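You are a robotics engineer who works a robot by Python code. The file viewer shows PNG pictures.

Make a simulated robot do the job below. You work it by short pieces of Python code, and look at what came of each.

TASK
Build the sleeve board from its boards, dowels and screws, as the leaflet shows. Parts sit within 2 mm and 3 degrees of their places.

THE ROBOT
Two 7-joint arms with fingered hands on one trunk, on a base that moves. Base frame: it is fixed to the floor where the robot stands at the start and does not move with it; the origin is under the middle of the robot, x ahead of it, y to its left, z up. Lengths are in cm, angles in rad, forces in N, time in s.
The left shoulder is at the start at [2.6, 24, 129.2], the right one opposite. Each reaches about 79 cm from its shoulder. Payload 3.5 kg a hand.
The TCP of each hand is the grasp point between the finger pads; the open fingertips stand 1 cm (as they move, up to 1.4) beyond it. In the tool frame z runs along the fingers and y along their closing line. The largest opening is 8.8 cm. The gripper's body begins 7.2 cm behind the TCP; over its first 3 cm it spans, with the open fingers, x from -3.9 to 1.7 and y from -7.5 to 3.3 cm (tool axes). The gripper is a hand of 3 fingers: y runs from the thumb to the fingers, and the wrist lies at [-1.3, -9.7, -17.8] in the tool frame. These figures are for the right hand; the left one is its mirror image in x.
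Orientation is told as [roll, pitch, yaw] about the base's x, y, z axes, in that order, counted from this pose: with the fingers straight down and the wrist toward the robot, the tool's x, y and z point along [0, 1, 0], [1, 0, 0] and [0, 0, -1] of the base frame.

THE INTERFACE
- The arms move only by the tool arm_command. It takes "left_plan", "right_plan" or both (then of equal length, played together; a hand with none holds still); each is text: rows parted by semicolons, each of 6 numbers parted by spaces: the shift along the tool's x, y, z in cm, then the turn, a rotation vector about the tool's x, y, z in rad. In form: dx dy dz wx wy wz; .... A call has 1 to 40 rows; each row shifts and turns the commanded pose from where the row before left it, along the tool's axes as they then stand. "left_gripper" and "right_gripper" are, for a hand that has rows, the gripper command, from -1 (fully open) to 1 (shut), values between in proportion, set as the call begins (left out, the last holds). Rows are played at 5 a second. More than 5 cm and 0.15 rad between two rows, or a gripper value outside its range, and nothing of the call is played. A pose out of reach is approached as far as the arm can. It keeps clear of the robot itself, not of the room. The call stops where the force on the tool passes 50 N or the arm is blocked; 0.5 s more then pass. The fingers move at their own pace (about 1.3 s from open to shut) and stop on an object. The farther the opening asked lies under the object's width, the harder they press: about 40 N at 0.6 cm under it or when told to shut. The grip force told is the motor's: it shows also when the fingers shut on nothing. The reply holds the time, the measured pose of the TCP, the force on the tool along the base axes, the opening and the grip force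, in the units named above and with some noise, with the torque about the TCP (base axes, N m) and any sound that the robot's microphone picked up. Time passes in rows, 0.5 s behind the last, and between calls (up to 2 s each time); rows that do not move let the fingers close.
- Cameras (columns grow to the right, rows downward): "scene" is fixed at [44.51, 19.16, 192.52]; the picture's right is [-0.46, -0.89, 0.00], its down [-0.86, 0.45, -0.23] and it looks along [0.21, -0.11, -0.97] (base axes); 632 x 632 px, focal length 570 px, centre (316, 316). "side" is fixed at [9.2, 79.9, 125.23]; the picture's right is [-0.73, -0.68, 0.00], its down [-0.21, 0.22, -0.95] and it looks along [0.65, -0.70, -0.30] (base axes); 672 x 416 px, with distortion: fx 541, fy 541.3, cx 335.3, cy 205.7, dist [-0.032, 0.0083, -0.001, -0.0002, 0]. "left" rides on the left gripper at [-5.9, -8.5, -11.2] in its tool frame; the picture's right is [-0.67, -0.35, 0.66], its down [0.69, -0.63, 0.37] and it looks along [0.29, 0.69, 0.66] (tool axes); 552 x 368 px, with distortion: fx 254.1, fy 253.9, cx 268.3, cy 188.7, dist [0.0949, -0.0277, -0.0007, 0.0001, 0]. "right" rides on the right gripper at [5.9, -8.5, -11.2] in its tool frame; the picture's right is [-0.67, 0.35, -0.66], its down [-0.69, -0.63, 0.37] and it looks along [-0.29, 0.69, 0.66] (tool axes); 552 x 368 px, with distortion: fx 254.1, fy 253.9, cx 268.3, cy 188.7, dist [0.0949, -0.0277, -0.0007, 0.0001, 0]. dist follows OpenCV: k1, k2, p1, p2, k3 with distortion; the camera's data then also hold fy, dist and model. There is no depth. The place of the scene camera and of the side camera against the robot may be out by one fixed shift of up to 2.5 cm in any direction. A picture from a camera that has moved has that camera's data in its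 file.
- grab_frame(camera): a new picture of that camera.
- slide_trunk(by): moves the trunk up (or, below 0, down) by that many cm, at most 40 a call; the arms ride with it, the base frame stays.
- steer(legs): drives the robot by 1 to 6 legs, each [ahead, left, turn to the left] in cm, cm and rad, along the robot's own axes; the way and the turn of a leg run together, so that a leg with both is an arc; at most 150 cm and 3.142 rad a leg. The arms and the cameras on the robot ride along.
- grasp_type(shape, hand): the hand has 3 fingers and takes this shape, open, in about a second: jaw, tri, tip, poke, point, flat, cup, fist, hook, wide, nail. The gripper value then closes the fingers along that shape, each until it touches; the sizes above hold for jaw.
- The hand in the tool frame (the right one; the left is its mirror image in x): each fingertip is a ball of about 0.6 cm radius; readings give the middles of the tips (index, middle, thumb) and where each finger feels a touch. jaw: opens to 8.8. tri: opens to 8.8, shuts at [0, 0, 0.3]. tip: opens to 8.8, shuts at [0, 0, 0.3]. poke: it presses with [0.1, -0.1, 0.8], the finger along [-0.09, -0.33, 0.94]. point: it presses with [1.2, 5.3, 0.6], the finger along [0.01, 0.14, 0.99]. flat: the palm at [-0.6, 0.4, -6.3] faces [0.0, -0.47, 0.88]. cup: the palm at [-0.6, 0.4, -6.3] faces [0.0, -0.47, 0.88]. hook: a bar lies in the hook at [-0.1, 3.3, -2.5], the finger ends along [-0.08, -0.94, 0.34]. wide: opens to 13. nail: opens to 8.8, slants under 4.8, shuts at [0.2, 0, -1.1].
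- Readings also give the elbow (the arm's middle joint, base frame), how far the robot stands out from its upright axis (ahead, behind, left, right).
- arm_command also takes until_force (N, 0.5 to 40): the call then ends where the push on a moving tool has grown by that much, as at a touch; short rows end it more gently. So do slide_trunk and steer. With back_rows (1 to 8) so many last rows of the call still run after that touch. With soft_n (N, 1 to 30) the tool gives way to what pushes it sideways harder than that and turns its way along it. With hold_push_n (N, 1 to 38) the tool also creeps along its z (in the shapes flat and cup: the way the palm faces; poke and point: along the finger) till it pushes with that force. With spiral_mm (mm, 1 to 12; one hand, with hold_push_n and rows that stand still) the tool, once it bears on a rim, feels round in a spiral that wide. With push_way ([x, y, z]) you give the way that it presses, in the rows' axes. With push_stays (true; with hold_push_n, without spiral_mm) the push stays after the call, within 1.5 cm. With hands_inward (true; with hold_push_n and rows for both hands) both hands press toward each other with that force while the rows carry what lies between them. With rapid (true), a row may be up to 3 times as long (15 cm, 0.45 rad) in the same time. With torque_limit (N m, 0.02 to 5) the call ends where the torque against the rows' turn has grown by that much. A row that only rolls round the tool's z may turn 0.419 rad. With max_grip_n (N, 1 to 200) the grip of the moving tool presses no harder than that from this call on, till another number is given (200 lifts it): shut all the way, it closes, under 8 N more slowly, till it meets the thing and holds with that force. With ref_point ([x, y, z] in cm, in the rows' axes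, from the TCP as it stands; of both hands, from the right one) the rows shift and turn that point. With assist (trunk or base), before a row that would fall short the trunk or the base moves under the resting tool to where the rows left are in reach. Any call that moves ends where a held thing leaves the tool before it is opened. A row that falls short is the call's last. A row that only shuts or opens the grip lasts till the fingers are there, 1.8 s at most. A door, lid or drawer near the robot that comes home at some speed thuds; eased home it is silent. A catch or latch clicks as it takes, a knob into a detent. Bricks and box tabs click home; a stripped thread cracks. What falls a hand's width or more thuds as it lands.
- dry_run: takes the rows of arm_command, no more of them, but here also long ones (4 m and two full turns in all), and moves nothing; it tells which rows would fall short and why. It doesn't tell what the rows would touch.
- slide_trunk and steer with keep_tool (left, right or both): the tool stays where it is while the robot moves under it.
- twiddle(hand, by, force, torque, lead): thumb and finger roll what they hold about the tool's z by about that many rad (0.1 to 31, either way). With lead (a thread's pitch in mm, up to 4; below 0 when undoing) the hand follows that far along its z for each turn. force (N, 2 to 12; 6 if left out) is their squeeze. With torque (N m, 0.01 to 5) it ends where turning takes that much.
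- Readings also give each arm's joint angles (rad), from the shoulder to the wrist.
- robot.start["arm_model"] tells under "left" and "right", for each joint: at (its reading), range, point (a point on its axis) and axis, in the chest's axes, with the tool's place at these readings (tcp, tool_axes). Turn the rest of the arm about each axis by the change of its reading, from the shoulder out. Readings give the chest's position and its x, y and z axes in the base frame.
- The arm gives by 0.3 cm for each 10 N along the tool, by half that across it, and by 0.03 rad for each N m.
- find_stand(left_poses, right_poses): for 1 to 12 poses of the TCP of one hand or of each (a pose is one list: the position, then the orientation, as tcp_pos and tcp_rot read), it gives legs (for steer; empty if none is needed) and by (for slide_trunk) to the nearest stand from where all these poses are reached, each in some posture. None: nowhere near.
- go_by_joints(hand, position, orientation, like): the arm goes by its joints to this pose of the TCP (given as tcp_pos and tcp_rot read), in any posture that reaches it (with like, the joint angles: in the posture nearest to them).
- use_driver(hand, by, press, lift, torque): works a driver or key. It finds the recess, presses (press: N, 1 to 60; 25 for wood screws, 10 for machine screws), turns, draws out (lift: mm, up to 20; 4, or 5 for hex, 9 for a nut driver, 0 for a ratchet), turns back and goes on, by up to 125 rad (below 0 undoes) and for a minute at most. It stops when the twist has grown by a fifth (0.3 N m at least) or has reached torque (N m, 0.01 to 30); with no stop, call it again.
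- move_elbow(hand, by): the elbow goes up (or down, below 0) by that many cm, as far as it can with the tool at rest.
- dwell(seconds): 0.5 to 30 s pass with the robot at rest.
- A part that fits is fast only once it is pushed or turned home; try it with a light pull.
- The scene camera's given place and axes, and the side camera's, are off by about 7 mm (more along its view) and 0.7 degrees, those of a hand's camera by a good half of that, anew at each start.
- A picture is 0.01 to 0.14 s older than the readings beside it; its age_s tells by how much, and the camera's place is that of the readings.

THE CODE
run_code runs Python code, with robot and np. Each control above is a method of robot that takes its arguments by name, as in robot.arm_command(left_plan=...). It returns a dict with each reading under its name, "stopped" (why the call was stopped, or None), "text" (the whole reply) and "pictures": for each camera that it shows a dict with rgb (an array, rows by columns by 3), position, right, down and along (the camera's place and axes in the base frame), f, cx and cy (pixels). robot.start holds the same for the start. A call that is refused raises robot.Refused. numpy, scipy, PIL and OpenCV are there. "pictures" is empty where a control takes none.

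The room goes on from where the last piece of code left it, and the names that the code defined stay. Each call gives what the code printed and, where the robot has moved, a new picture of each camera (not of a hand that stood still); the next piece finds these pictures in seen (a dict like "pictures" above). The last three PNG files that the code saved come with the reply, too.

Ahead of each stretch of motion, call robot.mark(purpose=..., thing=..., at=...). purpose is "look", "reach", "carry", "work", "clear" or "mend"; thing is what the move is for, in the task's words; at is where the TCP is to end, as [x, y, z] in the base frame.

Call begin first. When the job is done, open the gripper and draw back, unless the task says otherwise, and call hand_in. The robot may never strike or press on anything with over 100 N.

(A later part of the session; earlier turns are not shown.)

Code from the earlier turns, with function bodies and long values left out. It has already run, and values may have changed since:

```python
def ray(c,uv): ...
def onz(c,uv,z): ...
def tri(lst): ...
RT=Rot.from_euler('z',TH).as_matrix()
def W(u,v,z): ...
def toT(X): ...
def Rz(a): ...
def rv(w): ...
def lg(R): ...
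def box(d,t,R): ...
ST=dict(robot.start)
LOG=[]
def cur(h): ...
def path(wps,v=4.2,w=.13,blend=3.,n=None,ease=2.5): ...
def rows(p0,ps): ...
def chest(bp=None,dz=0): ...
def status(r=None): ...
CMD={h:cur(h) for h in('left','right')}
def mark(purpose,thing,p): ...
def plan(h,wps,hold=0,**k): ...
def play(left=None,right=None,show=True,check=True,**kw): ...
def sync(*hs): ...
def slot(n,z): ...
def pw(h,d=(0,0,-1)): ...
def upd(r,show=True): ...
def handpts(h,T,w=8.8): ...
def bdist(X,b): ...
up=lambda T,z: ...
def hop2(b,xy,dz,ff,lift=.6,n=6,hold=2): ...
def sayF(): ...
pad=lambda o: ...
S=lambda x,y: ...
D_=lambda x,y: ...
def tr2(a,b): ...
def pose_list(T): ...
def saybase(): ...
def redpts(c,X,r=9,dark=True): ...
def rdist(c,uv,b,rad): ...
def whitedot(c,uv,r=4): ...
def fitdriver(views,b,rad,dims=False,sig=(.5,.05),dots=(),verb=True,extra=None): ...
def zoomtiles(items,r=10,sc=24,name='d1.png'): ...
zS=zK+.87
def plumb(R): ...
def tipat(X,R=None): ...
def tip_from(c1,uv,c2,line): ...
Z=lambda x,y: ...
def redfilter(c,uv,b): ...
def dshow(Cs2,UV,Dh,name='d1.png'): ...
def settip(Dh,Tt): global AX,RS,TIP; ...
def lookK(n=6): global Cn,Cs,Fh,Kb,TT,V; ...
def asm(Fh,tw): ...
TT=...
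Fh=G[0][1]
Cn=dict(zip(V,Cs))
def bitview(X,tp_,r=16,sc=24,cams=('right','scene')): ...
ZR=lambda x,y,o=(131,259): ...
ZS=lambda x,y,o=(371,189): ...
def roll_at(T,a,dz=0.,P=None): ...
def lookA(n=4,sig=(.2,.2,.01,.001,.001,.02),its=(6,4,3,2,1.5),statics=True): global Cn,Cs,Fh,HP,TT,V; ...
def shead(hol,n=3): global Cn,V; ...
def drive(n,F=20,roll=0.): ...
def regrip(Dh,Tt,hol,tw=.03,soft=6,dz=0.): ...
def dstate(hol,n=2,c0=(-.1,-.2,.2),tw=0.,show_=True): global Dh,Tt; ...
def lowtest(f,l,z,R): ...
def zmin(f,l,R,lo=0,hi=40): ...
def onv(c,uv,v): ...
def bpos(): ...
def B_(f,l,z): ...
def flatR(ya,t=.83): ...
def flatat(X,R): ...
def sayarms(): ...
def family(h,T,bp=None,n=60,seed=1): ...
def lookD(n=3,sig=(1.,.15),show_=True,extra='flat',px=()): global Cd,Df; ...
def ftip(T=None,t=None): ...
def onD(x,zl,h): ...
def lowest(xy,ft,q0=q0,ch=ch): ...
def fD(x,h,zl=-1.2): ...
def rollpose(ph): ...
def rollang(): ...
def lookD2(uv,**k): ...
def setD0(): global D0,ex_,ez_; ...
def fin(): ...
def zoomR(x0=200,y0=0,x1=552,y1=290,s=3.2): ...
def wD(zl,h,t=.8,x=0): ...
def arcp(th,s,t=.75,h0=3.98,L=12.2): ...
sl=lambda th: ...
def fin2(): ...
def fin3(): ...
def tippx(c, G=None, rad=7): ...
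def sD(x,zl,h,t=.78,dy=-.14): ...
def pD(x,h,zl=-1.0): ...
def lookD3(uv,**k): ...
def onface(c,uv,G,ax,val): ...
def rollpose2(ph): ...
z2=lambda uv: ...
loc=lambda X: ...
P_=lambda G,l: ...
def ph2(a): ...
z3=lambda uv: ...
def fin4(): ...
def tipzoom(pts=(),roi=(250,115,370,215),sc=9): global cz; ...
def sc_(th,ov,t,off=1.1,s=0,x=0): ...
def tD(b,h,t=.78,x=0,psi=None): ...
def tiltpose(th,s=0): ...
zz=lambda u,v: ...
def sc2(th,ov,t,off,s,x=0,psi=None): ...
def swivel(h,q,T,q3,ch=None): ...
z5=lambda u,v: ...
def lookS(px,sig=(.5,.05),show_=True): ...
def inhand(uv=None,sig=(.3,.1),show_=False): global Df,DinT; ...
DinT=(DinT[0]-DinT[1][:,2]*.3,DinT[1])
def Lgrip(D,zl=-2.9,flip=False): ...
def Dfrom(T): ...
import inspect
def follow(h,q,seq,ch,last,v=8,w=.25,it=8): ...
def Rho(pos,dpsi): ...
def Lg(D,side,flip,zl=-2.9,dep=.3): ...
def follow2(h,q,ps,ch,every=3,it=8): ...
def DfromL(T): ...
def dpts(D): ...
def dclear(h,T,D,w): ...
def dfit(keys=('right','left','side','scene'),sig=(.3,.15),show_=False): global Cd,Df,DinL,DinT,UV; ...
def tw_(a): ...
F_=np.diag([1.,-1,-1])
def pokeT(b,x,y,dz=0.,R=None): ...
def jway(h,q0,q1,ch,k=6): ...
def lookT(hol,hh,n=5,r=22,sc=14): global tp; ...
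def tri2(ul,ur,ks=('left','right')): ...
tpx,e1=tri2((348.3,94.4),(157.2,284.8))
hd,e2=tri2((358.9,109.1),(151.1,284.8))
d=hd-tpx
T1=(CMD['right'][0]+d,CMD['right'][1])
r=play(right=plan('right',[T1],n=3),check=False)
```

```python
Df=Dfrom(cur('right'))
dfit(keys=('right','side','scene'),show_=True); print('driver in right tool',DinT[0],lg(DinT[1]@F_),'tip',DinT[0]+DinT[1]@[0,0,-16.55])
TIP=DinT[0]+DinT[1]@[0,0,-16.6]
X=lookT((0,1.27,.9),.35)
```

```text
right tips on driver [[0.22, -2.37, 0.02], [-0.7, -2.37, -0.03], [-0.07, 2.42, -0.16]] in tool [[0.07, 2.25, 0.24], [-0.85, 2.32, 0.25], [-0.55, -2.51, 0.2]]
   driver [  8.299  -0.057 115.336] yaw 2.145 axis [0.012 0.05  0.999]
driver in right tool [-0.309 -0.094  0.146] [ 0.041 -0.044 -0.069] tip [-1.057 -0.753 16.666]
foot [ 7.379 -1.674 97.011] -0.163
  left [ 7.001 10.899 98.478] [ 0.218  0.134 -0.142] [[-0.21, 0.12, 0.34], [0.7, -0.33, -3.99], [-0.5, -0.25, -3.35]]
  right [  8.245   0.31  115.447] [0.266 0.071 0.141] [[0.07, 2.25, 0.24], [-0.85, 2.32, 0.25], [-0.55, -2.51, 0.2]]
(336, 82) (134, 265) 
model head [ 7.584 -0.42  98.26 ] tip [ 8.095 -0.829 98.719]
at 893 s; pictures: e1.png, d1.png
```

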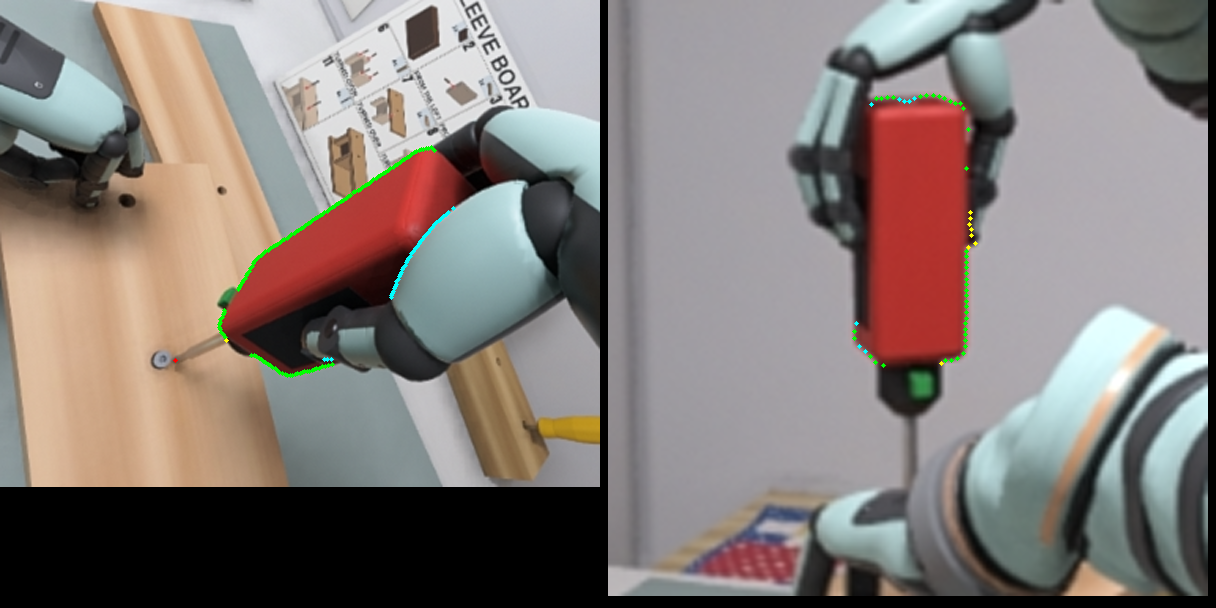

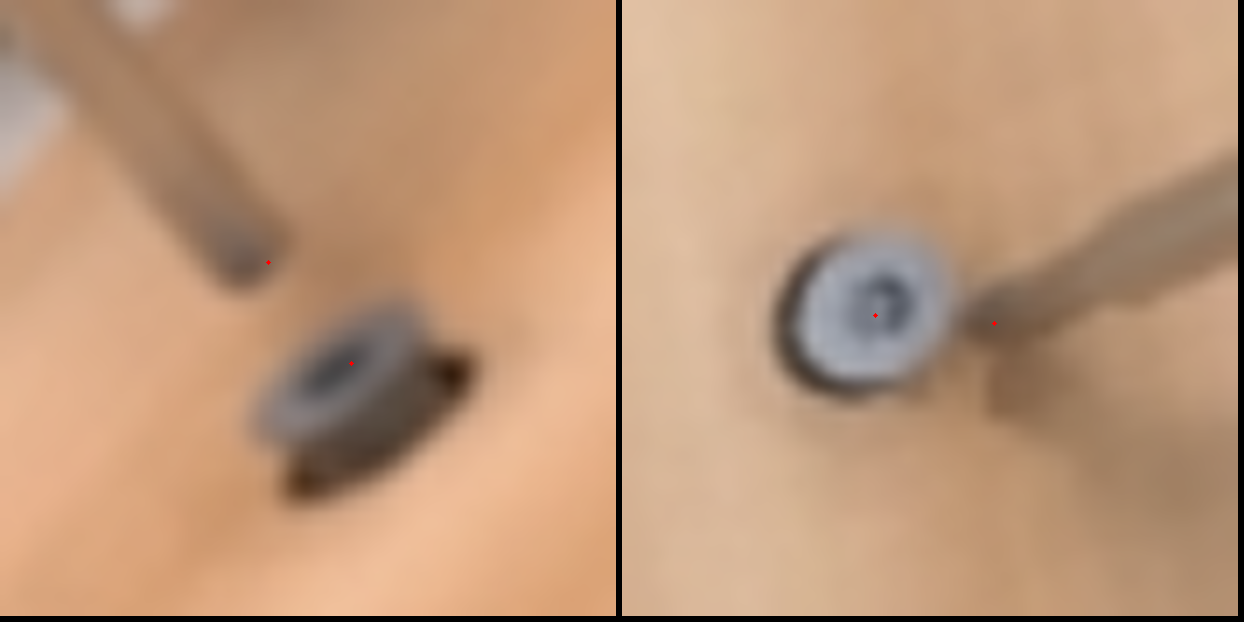

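```python
tpx,e1=tri2((336+258/14,82+266/14),(134+(965-622)/14,265+326/14)); hd,e2=tri2((336+338/14,82+370/14),(134+(877-622)/14,265+307/14))
print('tip',toT(tpx),e1,'head',toT(hd),e2); TIP=TT['right'][1].T@(tpx-TT['right'][0]); print(TIP)
AX=-DinT[1][:,2]
def aim(X,pl=True):
    # command that puts the seen tip at X, the driver plumb; TT is the seen pose of the hand
    Tt=TT['right']; Rw=plumb(Tt[1]) if pl else Tt[1]; M=Rw@Tt[1].T
    return X-Rw@TIP+(CMD['right'][0]-Tt[0]),M@CMD['right'][1]
T1=aim(hd+[0,0,.3]); print((T1[0]-CMD['right'][0])@RT,lg(T1[1]@CMD['right'][1].T)@RT)
r=play(right=plan('right',[T1],n=3),check=False)
X=lookT((0,1.27,.9),.35)
```

```text
tip [ 7.932 -0.699 98.804] 0.12058456245132271 head [ 7.61  -0.365 98.279] 0.013432729831353758
[-0.866 -0.834 16.633]
[-0.54  -0.493 -0.193] [ 0.05  -0.013  0.   ]
L [ 6.936 10.819 98.55 ] dcmd [ 0.153  0.054 -0.07 ] [ 0.     0.002 -0.002] F [-0.7  2.  32.8] M [-0.08 -0.18  0.  ] w 0.02 0.1
R [  7.607  -0.203 115.24 ] dcmd [0.168 0.051 0.127] [-0.003 -0.001  0.007] F [ 0.6  0.3 -0.4] M [ 0.03  0.02 -0.02] w 2.72 40.1
  > left_touch: [[0.04, 0.45, 0.73], -, -]
  > right_touch: [[0.23, 1.93, 0.25], [-1.01, 2.04, 0.31], [-0.24, -2.23, 0.21]]
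  > right joints allow a turn about the tool's z of: [1.571, -2.269]
  > stops so far: 1, the hardest at 77 N
foot [ 7.37  -1.666 97.008] -0.163
  left [ 7.002 10.841 98.462] [ 0.219  0.076 -0.158] [[-0.21, 0.12, 0.34], [0.7, -0.33, -3.99], [-0.5, -0.25, -3.35]]
  right [  7.638  -0.21  115.274] [0.199 0.043 0.16 ] [[0.2, 2.25, 0.27], [-0.98, 2.33, 0.29], [-0.37, -2.44, 0.2]]
(337, 83) (136, 265) 
model head [ 7.575 -0.412 98.257] tip [ 7.523 -0.554 98.601]
at 894 s; pictures: scene, right, side, d1.png
```

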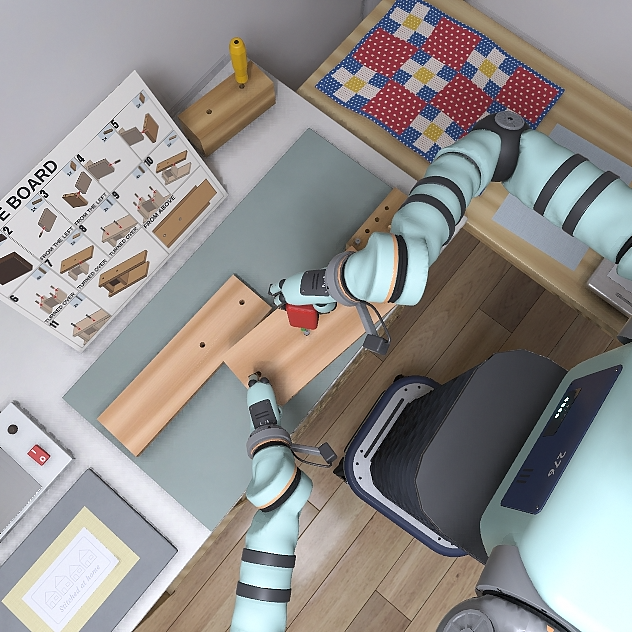

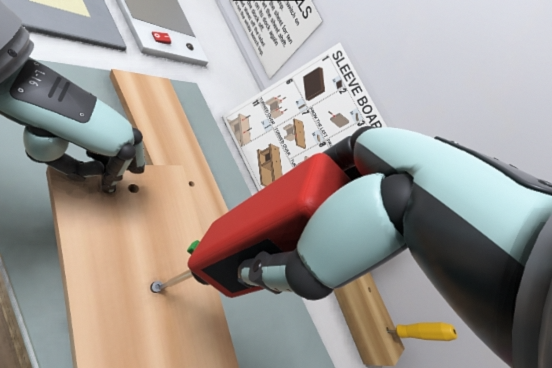

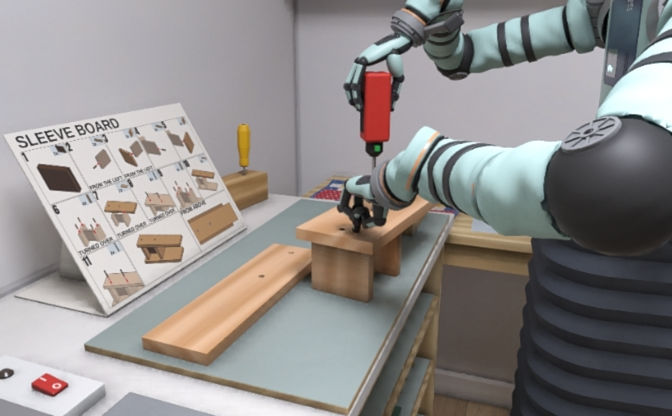

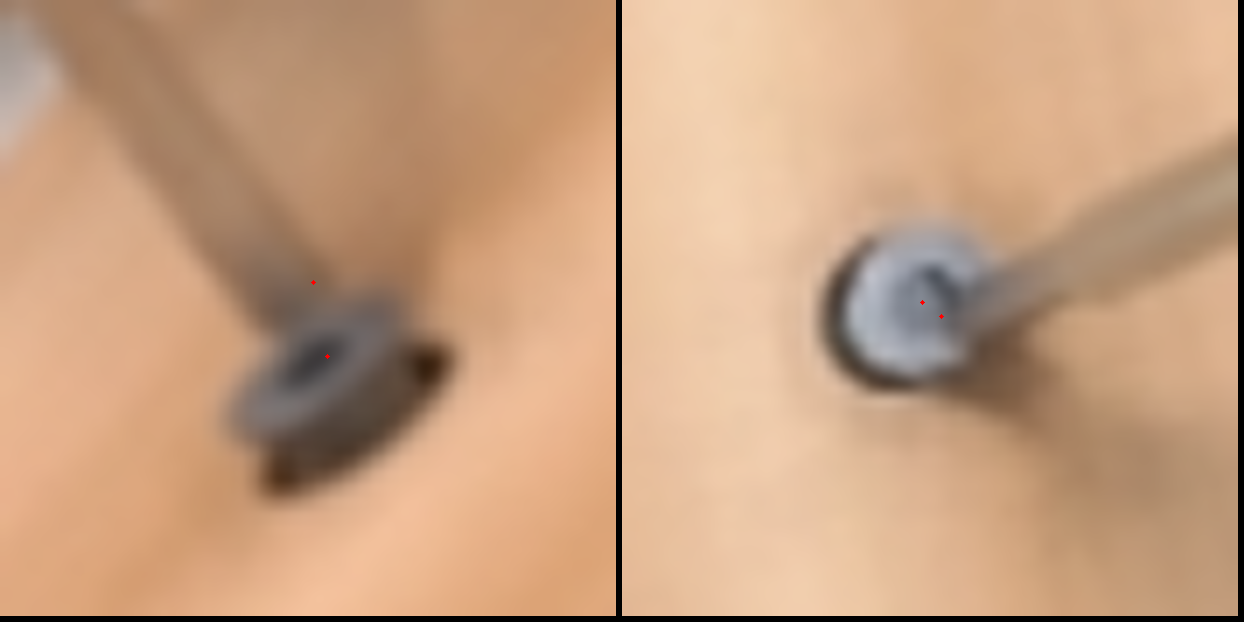

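```python
tpx,e1=tri2((337+298/14,83+312/14),(136+(962-622)/14,265+320/14)); hd,e2=tri2((337+316/14,83+361/14),(136+(924-622)/14,265+302/14))
print('tip',toT(tpx),e1,'head',toT(hd),e2); print(TT['right'][1].T@(tpx-TT['right'][0]))
Df=Dfrom(cur('right')); dfit(keys=('right','side','scene')); print('driver in right tool',DinT[0],lg(DinT[1]@F_),'tip',DinT[0]+DinT[1]@[0,0,-16.55])
```

```text
tip [ 7.733 -0.619 98.432] 0.07871454861271146 head [ 7.605 -0.398 98.261] 0.047383070358856375
[-1.031 -0.688 16.801]
   right tips on driver [[0.41, -2.34, 0.03], [-0.77, -2.39, -0.04], [-0.03, 2.36, -0.13]] in tool [[0.2, 2.25, 0.27], [-0.98, 2.33, 0.29], [-0.37, -2.44, 0.2]]
   driver [  7.708  -0.461 115.101] yaw 2.103 axis [0.001 0.014 1.   ]
driver in right tool [-0.273 -0.075  0.179] [ 0.044 -0.045 -0.026] tip [-1.024 -0.785 16.697]
at 894 s; pictures: none, as the robot has not moved
```

```python
p0,R_=CMD['right']; d=hd-tpx; d[2]=0
ps=[(p0+d*.6,R_),(p0+d,R_),(p0+d-[0,0,.12],R_),(p0+d-[0,0,.32],R_),(p0+d-[0,0,.5],R_)]
r=play(right=ps,check=False); TIP=np.array([-1.03,-.72,16.8])
X=lookT((0,1.27,.9),.35)
```

```text
L [ 6.936 10.819 98.54 ] dcmd [ 0.153  0.054 -0.08 ] [ 0.001  0.002 -0.001] F [ 0.5  2.  33. ] M [-0.14 -0.16  0.02] w 0.02 0.2
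R [  7.284  -0.043 115.03 ] dcmd [-0.027 -0.011  0.417] [-0.003 -0.001  0.007] F [-0.7 -0.   3.1] M [-0.01 -0.03  0.  ] w 2.69 40.0
  > left_touch: [[0.02, 0.45, 0.78], -, -]
  > right_touch: [[0.28, 2.06, 0.3], [-0.97, 1.97, 0.28], [-0.22, -2.18, 0.19]]
  > right joints allow a turn about the tool's z of: [0.873, -2.269]
  > stops so far: 1, the hardest at 77 N
foot [ 7.371 -1.687 97.006] -0.162
  left [ 6.977 10.825 98.461] [ 0.195  0.061 -0.159] [[-0.21, 0.12, 0.34], [0.7, -0.33, -3.99], [-0.5, -0.25, -3.35]]
  right [  7.432   0.037 115.012] [0.12  0.07  0.398] [[0.28, 2.3, 0.3], [-0.98, 2.33, 0.29], [-0.2, -2.47, 0.17]]
(338, 87) (138, 265) 
model head [ 7.575 -0.433 98.255] tip [ 7.519 -0.377 98.17 ]
at 896 s; pictures: scene, side, d1.png
```

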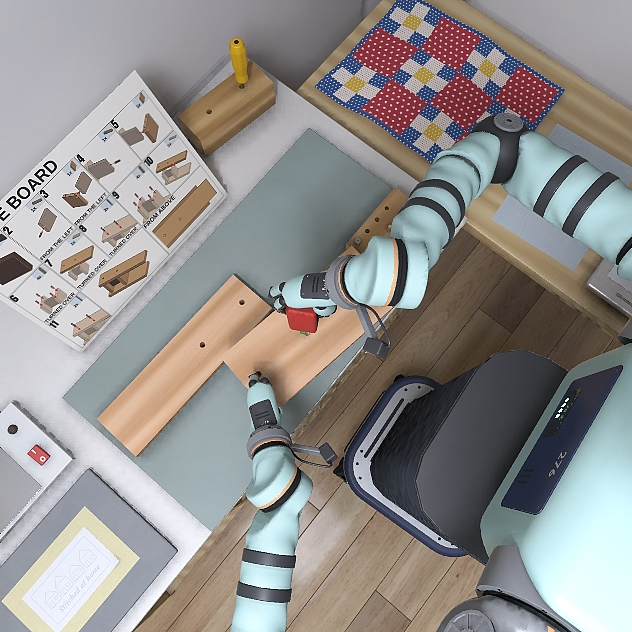

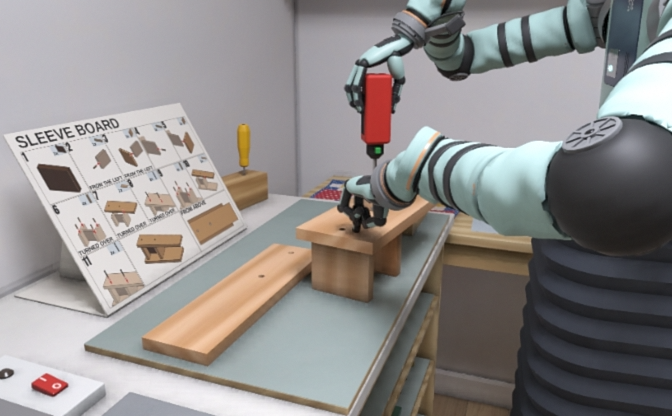

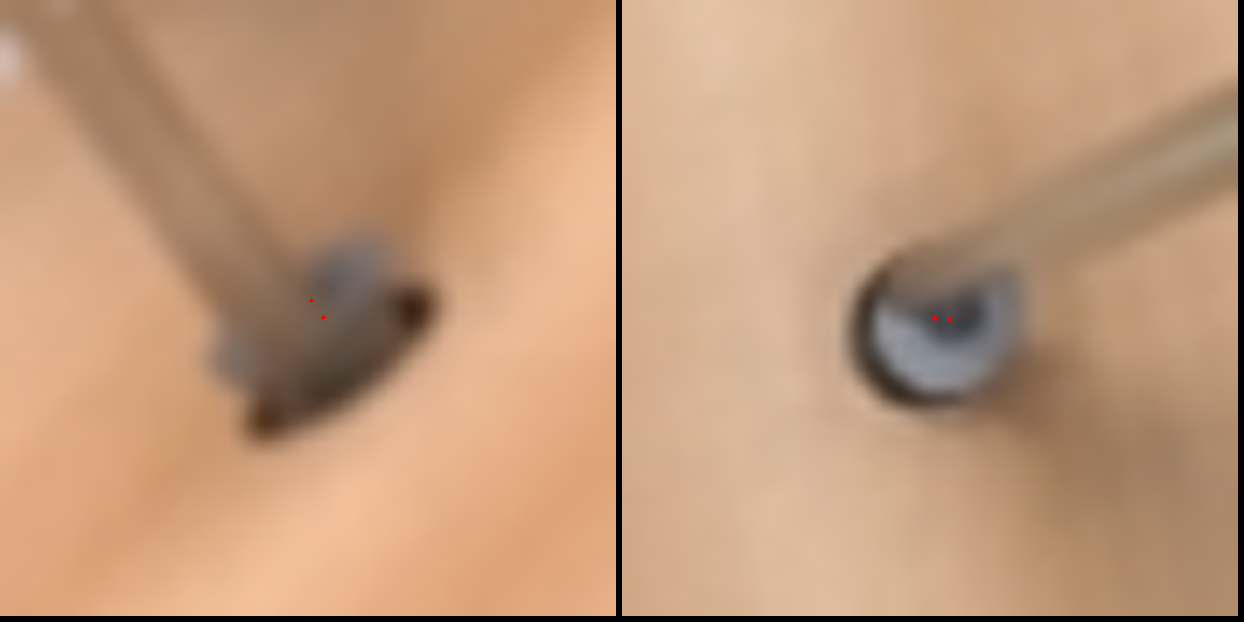

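```python
a_=onz(Cn['right'],np.array((138+(917-622)/14,265+289/14)),hd[2]); b_=onz(Cn['right'],np.array((138+(950-622)/14,265+318/14)),hd[2]); a_=np.ravel(a_); b_=np.ravel(b_)
print(toT(a_),toT(b_)); d=b_-a_
p0,R_=CMD['right']
ps=[(p0+d*.3+[0,0,.08],R_),(p0+d*.7+[0,0,.1],R_),(p0+d*1.1+[0,0,.08],R_),(p0+d*1.25,R_),(p0+d*1.2-[0,0,.12],R_)]
r=play(right=ps,check=False)
X=lookT((0,1.27,.9),.35)
```

```text
[ 7.454 -0.14  98.261] [ 7.579 -0.425 98.261]
L [ 6.711 10.621 98.64 ] dcmd [-0.072 -0.143  0.02 ] [ 0.001  0.002 -0.001] F [-2.   3.3 32.3] M [-0.12 -0.17 -0.01] w 0.02 0.0
R [  7.389  -0.436 115.11 ] dcmd [-0.073 -0.061  0.617] [0.006 0.001 0.005] F [-0.1  0.4  4.8] M [ 0.03 -0.01  0.04] w 2.74 39.7
  > left_touch: [[0.0, 0.5, 0.81], -, -]
  > right_touch: [[0.27, 2.04, 0.24], [-0.97, 2.05, 0.33], [-0.22, -2.23, 0.2]]
  > right joints allow a turn about the tool's z of: [0.873, -2.269]
  > stops so far: 1, the hardest at 77 N
foot [ 7.375 -1.695 97.005] -0.163
  left [ 6.816 10.879 98.466] [ 0.034  0.115 -0.154] [[-0.11, 0.32, 0.29], [0.7, -0.33, -3.99], [-0.5, -0.25, -3.35]]
  right [  7.549  -0.324 115.02 ] [0.087 0.051 0.527] [[0.28, 2.3, 0.3], [-0.98, 2.33, 0.29], [-0.2, -2.47, 0.17]]
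(337, 85) (138, 264) 
model head [ 7.579 -0.441 98.254] tip [ 7.603 -0.6   98.176]
at 898 s; pictures: scene, side, d1.png
```

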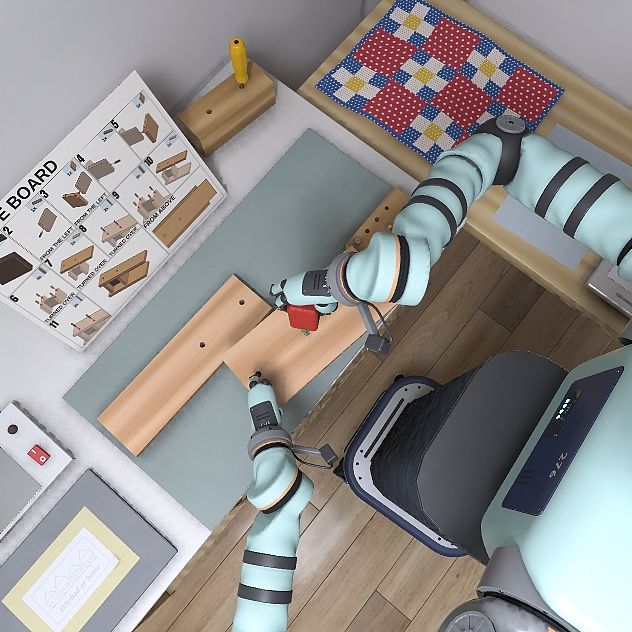

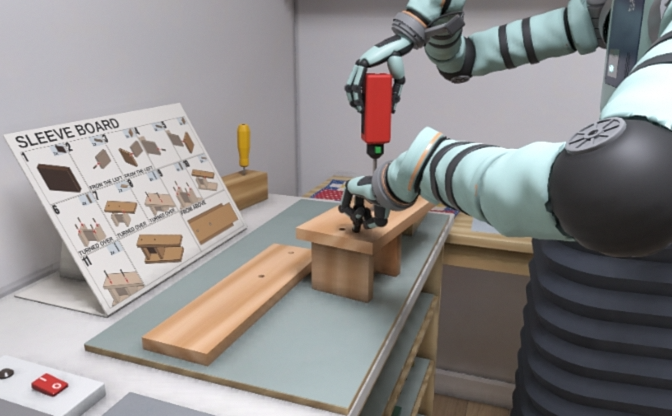

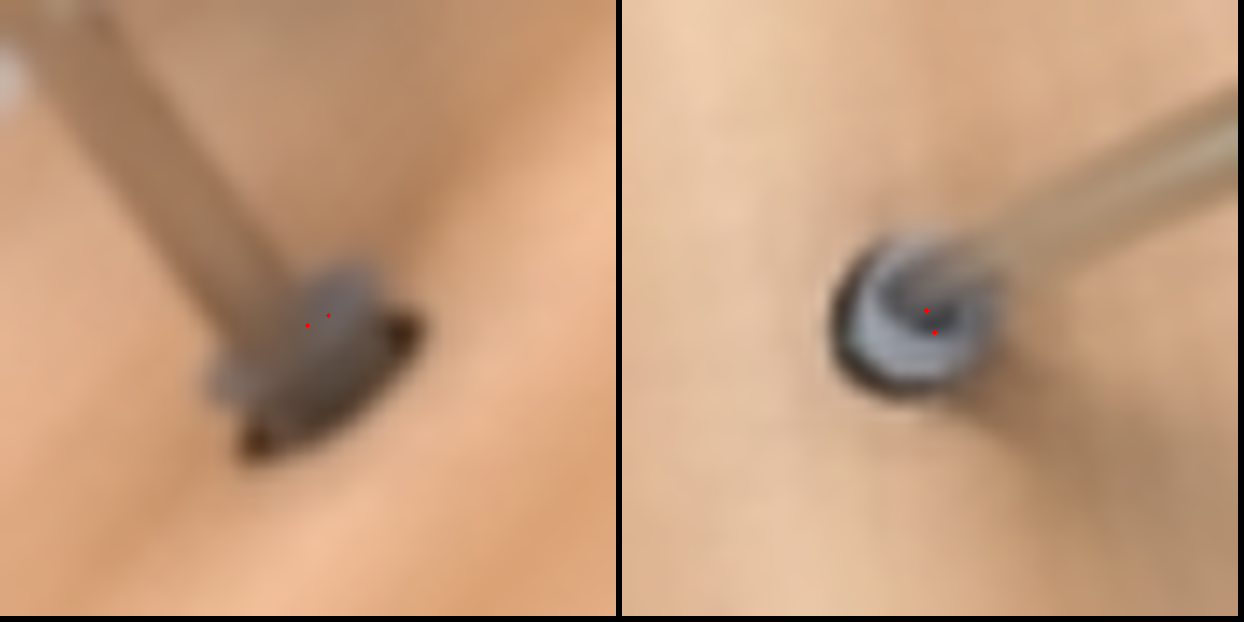

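```python
p0,R_=CMD['right']; e=RT@np.array([.03,-.06,0])
ps=[(p0+e*.5+[0,0,.14],R_),(p0+e+[0,0,.26],R_),(p0+e+[0,0,.32],R_),(p0+e*.6+[0,0,.2],R_),(p0+[0,0,0],R_)]
r=play(right=ps,check=False)
X=lookT((0,1.27,.9),.35)
```

```text
L [ 6.665 10.641 98.63 ] dcmd [-0.118 -0.124  0.01 ] [ 0.001  0.002 -0.001] F [-4.   3.9 32.3] M [-0.15 -0.17  0.01] w 0.02 0.1
R [  7.444  -0.383 114.92 ] dcmd [-0.018 -0.008  0.427] [ 0.004 -0.003  0.015] F [0.4 0.8 2. ] M [ 0.13 -0.01  0.19] w 2.77 40.3
  > left_touch: [[0.07, 0.64, 0.76], -, -]
  > right_touch: [[0.31, 2.1, 0.29], [-1.02, 2.23, 0.35], [-0.71, -2.1, 0.25]]
  > right joints allow a turn about the tool's z of: [0.873, -2.269]
  > stops so far: 1, the hardest at 77 N
foot [ 7.374 -1.707 97.003] -0.165
  left [ 6.772 10.894 98.451] [-0.01   0.13  -0.169] [[-0.11, 0.32, 0.29], [0.7, -0.33, -3.99], [-0.5, -0.25, -3.35]]
  right [  7.586  -0.253 114.695] [0.124 0.122 0.202] [[0.28, 2.17, 0.28], [-1.01, 2.48, 0.29], [-0.79, -2.38, 0.11]]
(337, 87) (138, 265) 
model head [ 7.58  -0.453 98.253] tip [ 7.663 -0.526 97.851]
at 902 s; pictures: scene, right, side, d1.png
```

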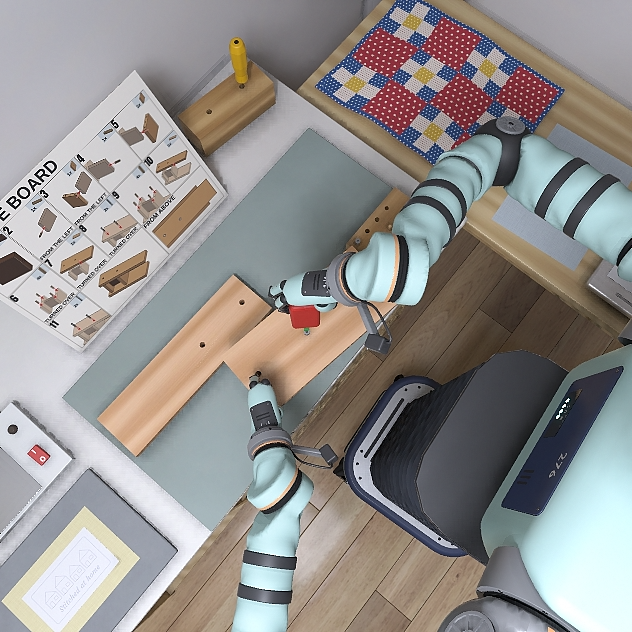

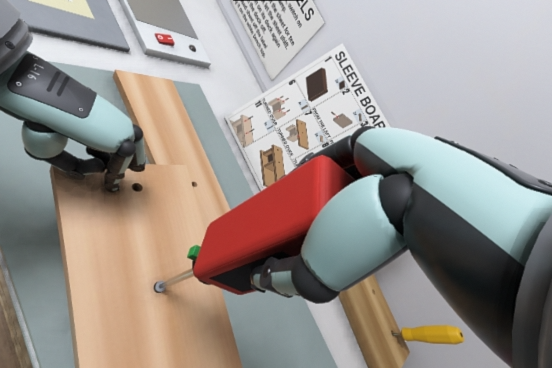

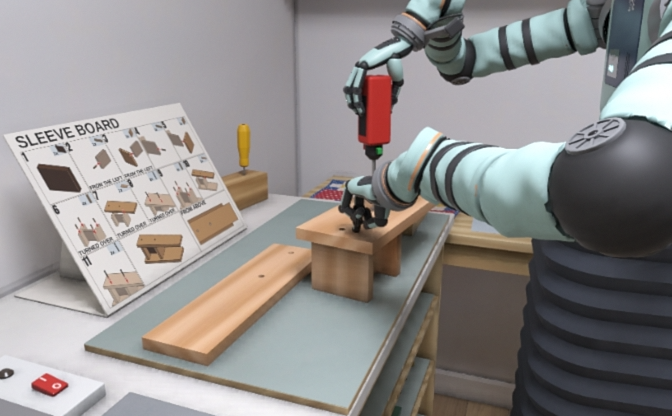

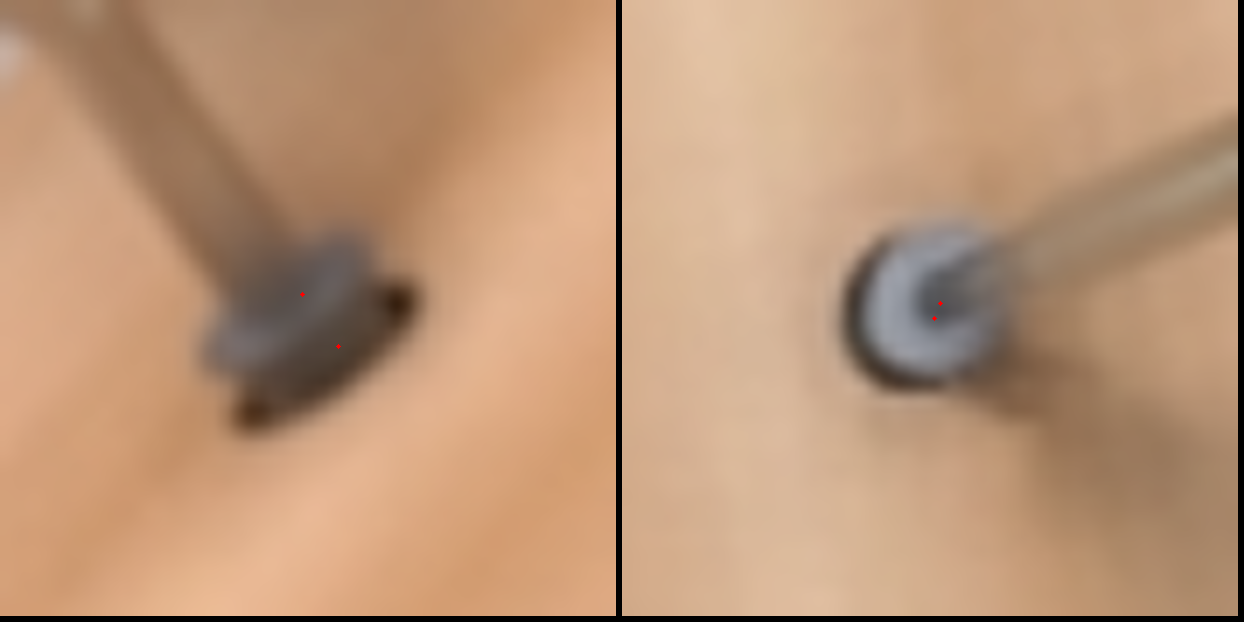

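```python
Df=Dfrom(cur('right')); dfit(keys=('right','side','scene'),sig=(.3,.25),show_=True); print('driver in right tool',DinT[0],lg(DinT[1]@F_),'tip',DinT[0]+DinT[1]@[0,0,-16.55]); print(LOG[-1]['text'])
```

```text
right tips on driver [[0.23, -2.27, -0.03], [-1.1, -2.24, -0.06], [0.35, 2.41, -0.11]] in tool [[0.28, 2.17, 0.28], [-1.01, 2.48, 0.29], [-0.79, -2.38, 0.11]]
   driver [  7.812  -0.713 114.724] yaw 2.345 axis [ 0.013 -0.009  1.   ]
driver in right tool [-0.515  0.042  0.126] [ 0.05  -0.019 -0.258] tip [-0.933 -0.738 16.652]
clock: 902.0
left_tcp_pos: [58.17, 21.1, 98.63]
left_tcp_rot: [-0.095, -0.376, -0.092]
left_contact_force: [-5.2, 2.0, 32.3]
left_still pressing with: 34
left_ft_torque: [-0.07, -0.21, 0.01]
left_grip_width: 0.02
left_gripper_force: 0.1
left_shape: poke
left_fingertips: [[-0.11, 0.32, 0.29], [0.7, -0.33, -3.99], [-0.5, -0.25, -3.35]]
left_touch: [[0.07, 0.64, 0.76], -, -]
left_joint angles: [0.536, 1.066, -0.976, 2.145, 0.459, -0.695, 1.145]
left_elbow: [18.89, 40.03, 116.17]
right_tcp_pos: [63.2, 11.26, 114.92]
right_tcp_rot: [0.039, -0.04, 0.916]
right_contact_force: [0.1, 0.9, 2.0]
right_ft_torque: [0.12, 0.04, 0.19]
right_grip_width: 2.77
right_gripper_force: 40.3
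right_shape: jaw
right_fingertips: [[0.28, 2.17, 0.28], [-1.01, 2.48, 0.29], [-0.79, -2.38, 0.11]]
right_touch: [[0.31, 2.1, 0.29], [-1.02, 2.23, 0.35], [-0.71, -2.1, 0.25]]
right_joint angles: [1.168, 0.52, -0.859, 2.035, 1.447, -1.984, 1.686]
right_elbow: [69.09, -22.44, 121.14]
right joints allow a turn about the tool's z of: [0.873, -2.269]
trunk travel left (down, up): [-36.5, 9.0]
robot x, y, heading: [26.66, -9.64, 0.474]
stands out: [47.4, 25.4, 54.8, 37.2]
chest position: [24.48, -10.71, 128.92]
chest axes: [[0.889, 0.4575, -0.0209], [-0.4576, 0.8892, -0.0007], [0.0182, 0.0102, 0.9998]]
stops so far: 1, the hardest at 77 N
at 902 s; pictures: e1.png
```

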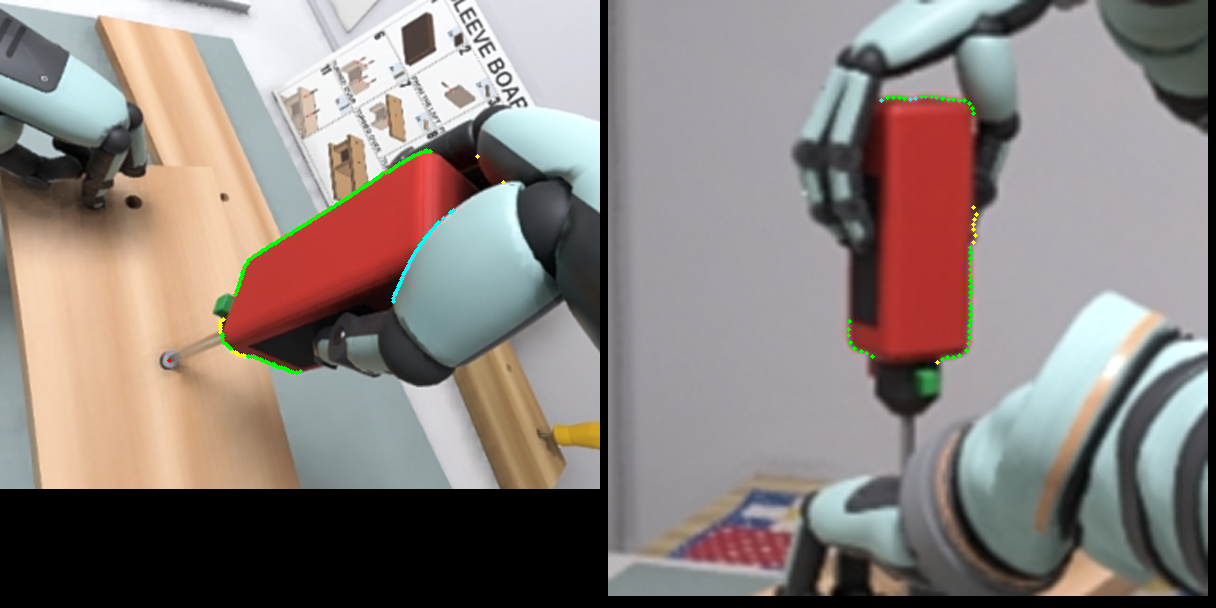

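```python
def run_screw(n,F=30,ff=(.3,.5,.6),feed=0.,lift=1.6):
    z0=cur('right')[0][2]; p0,R_=CMD['right']; dz=[ff[min(i,len(ff)-1)]+feed*max(0,i+1-len(ff)) for i in range(n)]
    r=play(right=[(p0-[0,0,d],R_) for d in dz],check=False,show=False,hold_push_n=F,push_way=pw('right'))
    a=dict(ST); z1=cur('right')[0][2]; sync('right'); p1,R1=CMD['right']; CMD['right']=(p1,R_)
    return r,a,z0,z1
r,a,z0,z1=run_screw(6)
print('down %.2f'%(z0-z1),a['clock'],a['right_contact_force'],a.get('right_mean force'),a['right_ft_torque'],a['right_fingertips'],a.get('right_touch'),r.get('stopped'),r.get('heard'),'left',a['left_contact_force'])
p1,R_=CMD['right']
r2=play(right=[(p1+[0,0,z],R_) for z in(.9,1.7,2.1,2.2)],check=False); print(ST['right_fingertips'],r2.get('heard'))
Df=Dfrom(cur('right')); dfit(keys=('right','side','scene'),sig=(.4,.3)); print('driver in right tool',DinT[0],lg(DinT[1]@F_),'tip',DinT[0]+DinT[1]@[0,0,-16.55])
X=lookT((0,1.27,.9),0.,r=30,sc=10)
```

```text
down 0.76 904.0 [1.6, 4.2, 21.4] [0.48, 3.71, 23.38] [0.65, -0.26, 1.66] [[0.75, 1.41, 0.2], [-0.4, 2.54, 0.24], [-2.73, -1.9, -0.51]] [[0.66, 1.24, 0.09], [-0.93, 3.06, -5.25], [-1.61, -2.37, -2.72]] None click left [-2.6, 3.2, 33.8]
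L [ 6.772 10.715 98.58 ] dcmd [-0.01 -0.05 -0.04] [ 0.     0.    -0.001] F [-2.4  3.4 33.9] M [-0.13 -0.21 -0.04] w 0.02 0.0
R [  7.495  -0.492 115.18 ] dcmd [ 0.098 -0.205 -1.18 ] [ 0.004 -0.001  0.006] F [ 0.2 -0.3 -0.2] M [0.03 0.02 0.  ] w 2.57 39.7
  > left_touch: [[0.07, 0.63, 0.85], -, -]
  > right_touch: [[0.66, 1.31, 0.2], [-0.69, 2.28, 0.28], [-2.14, -1.77, -0.31]]
  > right joints allow a turn about the tool's z of: [0.873, -2.269]
  > stops so far: 1, the hardest at 77 N
[[0.89, 1.52, 0.24], [-0.52, 2.59, 0.33], [-2.38, -2.05, -0.32]] None
   right tips on driver [[-0.17, -2.65, -0.15], [-1.92, -2.59, -0.44], [-0.57, 2.17, 0.52]] in tool [[0.89, 1.52, 0.24], [-0.52, 2.59, 0.33], [-2.38, -2.05, -0.32]]
   driver [  7.292  -1.309 115.003] yaw 2.744 axis [-0.134 -0.036  0.99 ]
driver in right tool [-0.622 -0.663  0.193] [-0.068 -0.103 -0.674] tip [-1.825  0.934 16.622]
foot [ 7.094 -1.726 96.998] -0.194
  left [ 6.873 10.859 98.439] [ 0.09   0.095 -0.181] [[-0.16, 0.32, 0.33], [0.7, -0.33, -3.99], [-0.5, -0.25, -3.35]]
  right [  7.58   -0.37  115.119] [ 0.183 -0.083 -1.241] [[0.89, 1.52, 0.24], [-0.52, 2.59, 0.33], [-2.38, -2.05, -0.32]]
(332, 78) (127, 257) 
model head [ 7.337 -0.479 97.898] tip [ 7.648 -0.682 98.275]
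at 906 s; pictures: scene, right, side, d1.png
```

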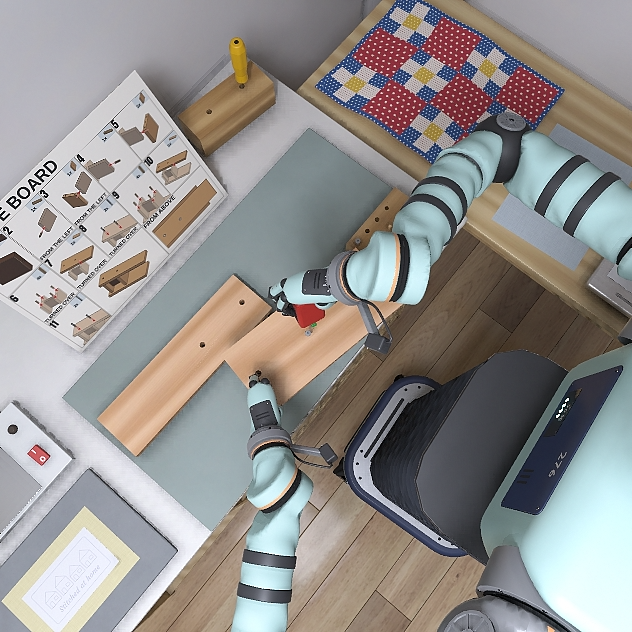

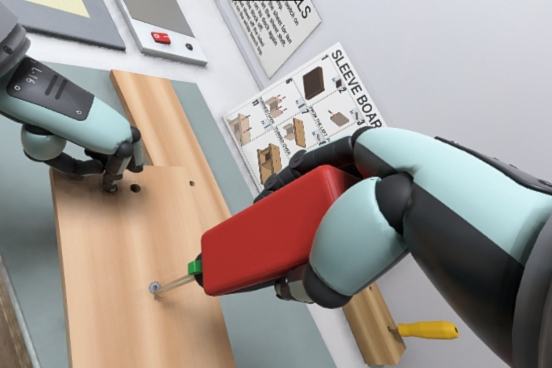

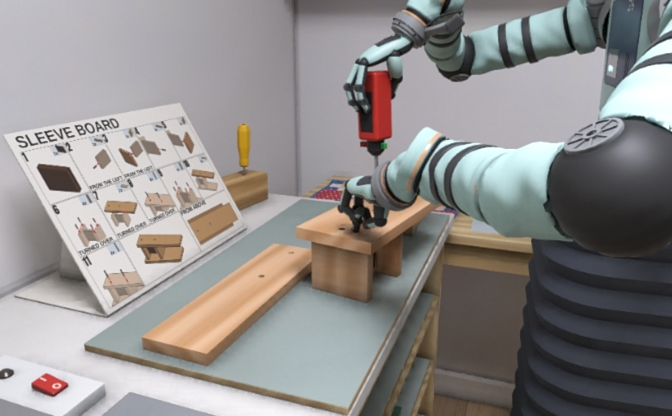

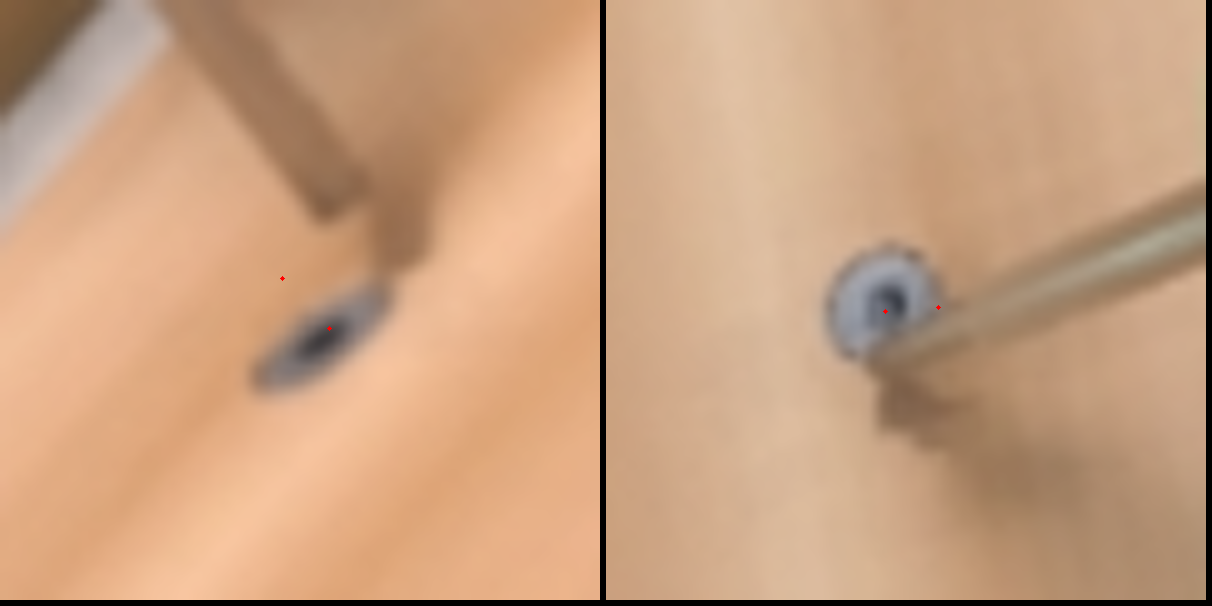

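```python
sync(); ch=chest(); TLc=CMD['left']; TRc=CMD['right']
def Dpose(c,green): 
    g=np.radians(green); return box(Df['d'],W(*c),RT@Rz(g))
def hand_for(D,rel): R=D['R']@rel[1].T; return D['t']-R@rel[0],R
D1=Dpose((20,-2,116),125); TR=hand_for(D1,DinT); print(lg(TR[1]@TRc[1].T)@RT,toT(TR[0]))
PR=plan('right',[(TRc[0]+RT@[2,0,1.2],TRc[1]),TR],v=2.2,w=.09,blend=1.5)
Lup=up(TLc,4.5); PL1=plan('left',[(Lup[0]+RT@[0,2,0],Lup[1])],n=5)
def Lside(D,zl=-3.3,dep=0.,xdown=True,yo=.15):
    z=-D['R'][:,0]; x=D['R'][:,2]*(-1 if xdown else 1); R=np.c_[x,np.cross(z,x),z]; return D['t']+D['R'][:,2]*zl-z*dep-R[:,1]*yo,R
G=Lside(D1); pre=(G[0]-G[1][:,2]*8,G[1]); a=lg(G[1]@TLc[1].T); print(a@RT)
PL2=path([PL1[-1],(W(11,10,110),rv(a*.7)@TLc[1]),pre,G],v=3.6,w=.145,blend=3)
print(len(PR),len(PL2))
follow2('right',ST['right_joint angles'],PR,ch,4); q=follow2('left',ST['left_joint angles'],PL1+PL2,ch,3)
XR,rR=handpts('right',TR,4.1)
for i,T in enumerate(PL2):
    X,r_=handpts('left',T,8.8)
    print(i,'left-driver %.1f'%dclear('left',T,D1,8.8),'hands %.1f'%(np.linalg.norm(X[:,None]-XR[None],axis=2)-r_[:,None]-rR[None]).min(),'left-foot %.1f'%(bdist(X,Fh)-r_).min())
n=len(PR); print(robot.dry_run(left_plan=rows(cur('left'),PL1+[PL1[-1]]*(n-5)+PL2),right_plan=rows(cur('right'),PR+[TR]*len(PL2)))['text'])
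print([ (k,np.round(toT(slot(k,zS)),2)) for k in('s0','s1','s3')] if True else '')
```

```text
[ 0.003  0.14  -0.566] [ 20.719  -1.436 116.173]
[-1.496  0.224  0.613]
10 16
0 [ 1.19  0.53 -0.86  2.02  1.46 -1.98  1.68] dq 0.03 0.00 0.000 el [ -1. -34. 122.] wr [ -0.  -7. 133.] tcp [  8.  -0. 115.]
4 [ 1.28  0.49 -0.86  1.75  1.48 -1.99  1.76] dq 0.08 0.00 0.000 el [  0. -32. 124.] wr [  6.  -6. 134.] tcp [ 14.  -1. 116.]
8 [ 1.38  0.41 -0.89  1.41  1.49 -2.01  1.88] dq 0.07 0.00 0.000 el [  1. -29. 126.] wr [ 12.  -4. 135.] tcp [ 20.  -1. 116.]
9 [ 1.39  0.41 -0.89  1.38  1.49 -2.01  1.89] dq 0.02 0.00 0.000 el [  1. -28. 127.] wr [ 13.  -4. 135.] tcp [ 21.  -1. 116.]
0 [ 0.55  1.07 -0.98  2.14  0.47 -0.69  1.14] dq 0.02 0.00 0.000 el [-22.  44. 116.] wr [ -5.  21. 112.] tcp [ 7. 11. 99.]
3 [ 0.61  1.19 -0.96  2.22  0.59 -0.69  1.15] dq 0.03 0.00 0.000 el [-22.  45. 120.] wr [ -5.  22. 115.] tcp [  7.  13. 103.]
6 [ 0.57  1.19 -0.9   2.21  0.58 -0.64  1.21] dq 0.05 0.00 0.000 el [-23.  45. 120.] wr [ -5.  23. 116.] tcp [  7.  12. 104.]
9 [ 0.39  1.07 -0.69  2.16  0.51 -0.52  1.43] dq 0.07 0.00 0.000 el [-25.  44. 115.] wr [ -5.  24. 114.] tcp [  9.  11. 106.]
12 [ 0.23  0.84 -0.49  2.13  0.46 -0.5   1.62] dq 0.09 0.00 0.000 el [-28.  40. 109.] wr [ -5.  23. 113.] tcp [ 10.  10. 109.]
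15 [ 0.17  0.44 -0.36  2.08  0.35 -0.58  1.78] dq 0.16 0.00 0.000 el [-28.  31. 102.] wr [ -4.  18. 112.] tcp [ 13.   7. 111.]
18 [ 0.26  0.02 -0.33  1.87  0.13 -0.58  1.83] dq 0.10 0.00 0.000 el [-25.  19. 100.] wr [  0.   9. 111.] tcp [ 18.   0. 113.]
20 [ 0.31 -0.05 -0.33  1.77  0.07 -0.56  1.83] dq 0.02 0.00 0.000 el [-23.  17. 101.] wr [  2.   7. 111.] tcp [ 20.  -2. 113.]
0 left-driver 13.4 hands 15.3 left-foot 2.7
1 left-driver 13.2 hands 14.9 left-foot 3.1
2 left-driver 12.6 hands 14.5 left-foot 3.7
3 left-driver 12.1 hands 14.2 left-foot 4.6
4 left-driver 11.7 hands 13.6 left-foot 5.5
5 left-driver 11.4 hands 13.2 left-foot 6.4
6 left-driver 11.2 hands 12.8 left-foot 7.5
7 left-driver 11.1 hands 12.5 left-foot 8.5
8 left-driver 10.9 hands 12.3 left-foot 9.7
9 left-driver 9.8 hands 11.2 left-foot 10.6
10 left-driver 8.3 hands 9.9 left-foot 9.9
11 left-driver 6.7 hands 8.4 left-foot 9.6
12 left-driver 4.1 hands 5.5 left-foot 9.5
13 left-driver 2.2 hands 3.5 left-foot 9.1
14 left-driver 2.1 hands 2.1 left-foot 9.0
15 left-driver 2.0 hands 1.8 left-foot 8.9
every row is in reach
left fingertips at the last pose, as now bent (base frame): [[76.2, 14.7, 110.9], [72.2, 16.5, 110.1], [72.7, 16.2, 111.3]]
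right fingertips at the last pose, as now bent (base frame): [[76.9, 16.9, 115.9], [78.4, 15.9, 115.6], [74.8, 12.6, 116.5]]
[('s0', array([ 12.01, -20.64,  92.58])), ('s1', array([  8.99, -23.62,  92.58])), ('s3', array([  5.95, -29.6 ,  92.58]))]
at 906 s; pictures: scene, side
```

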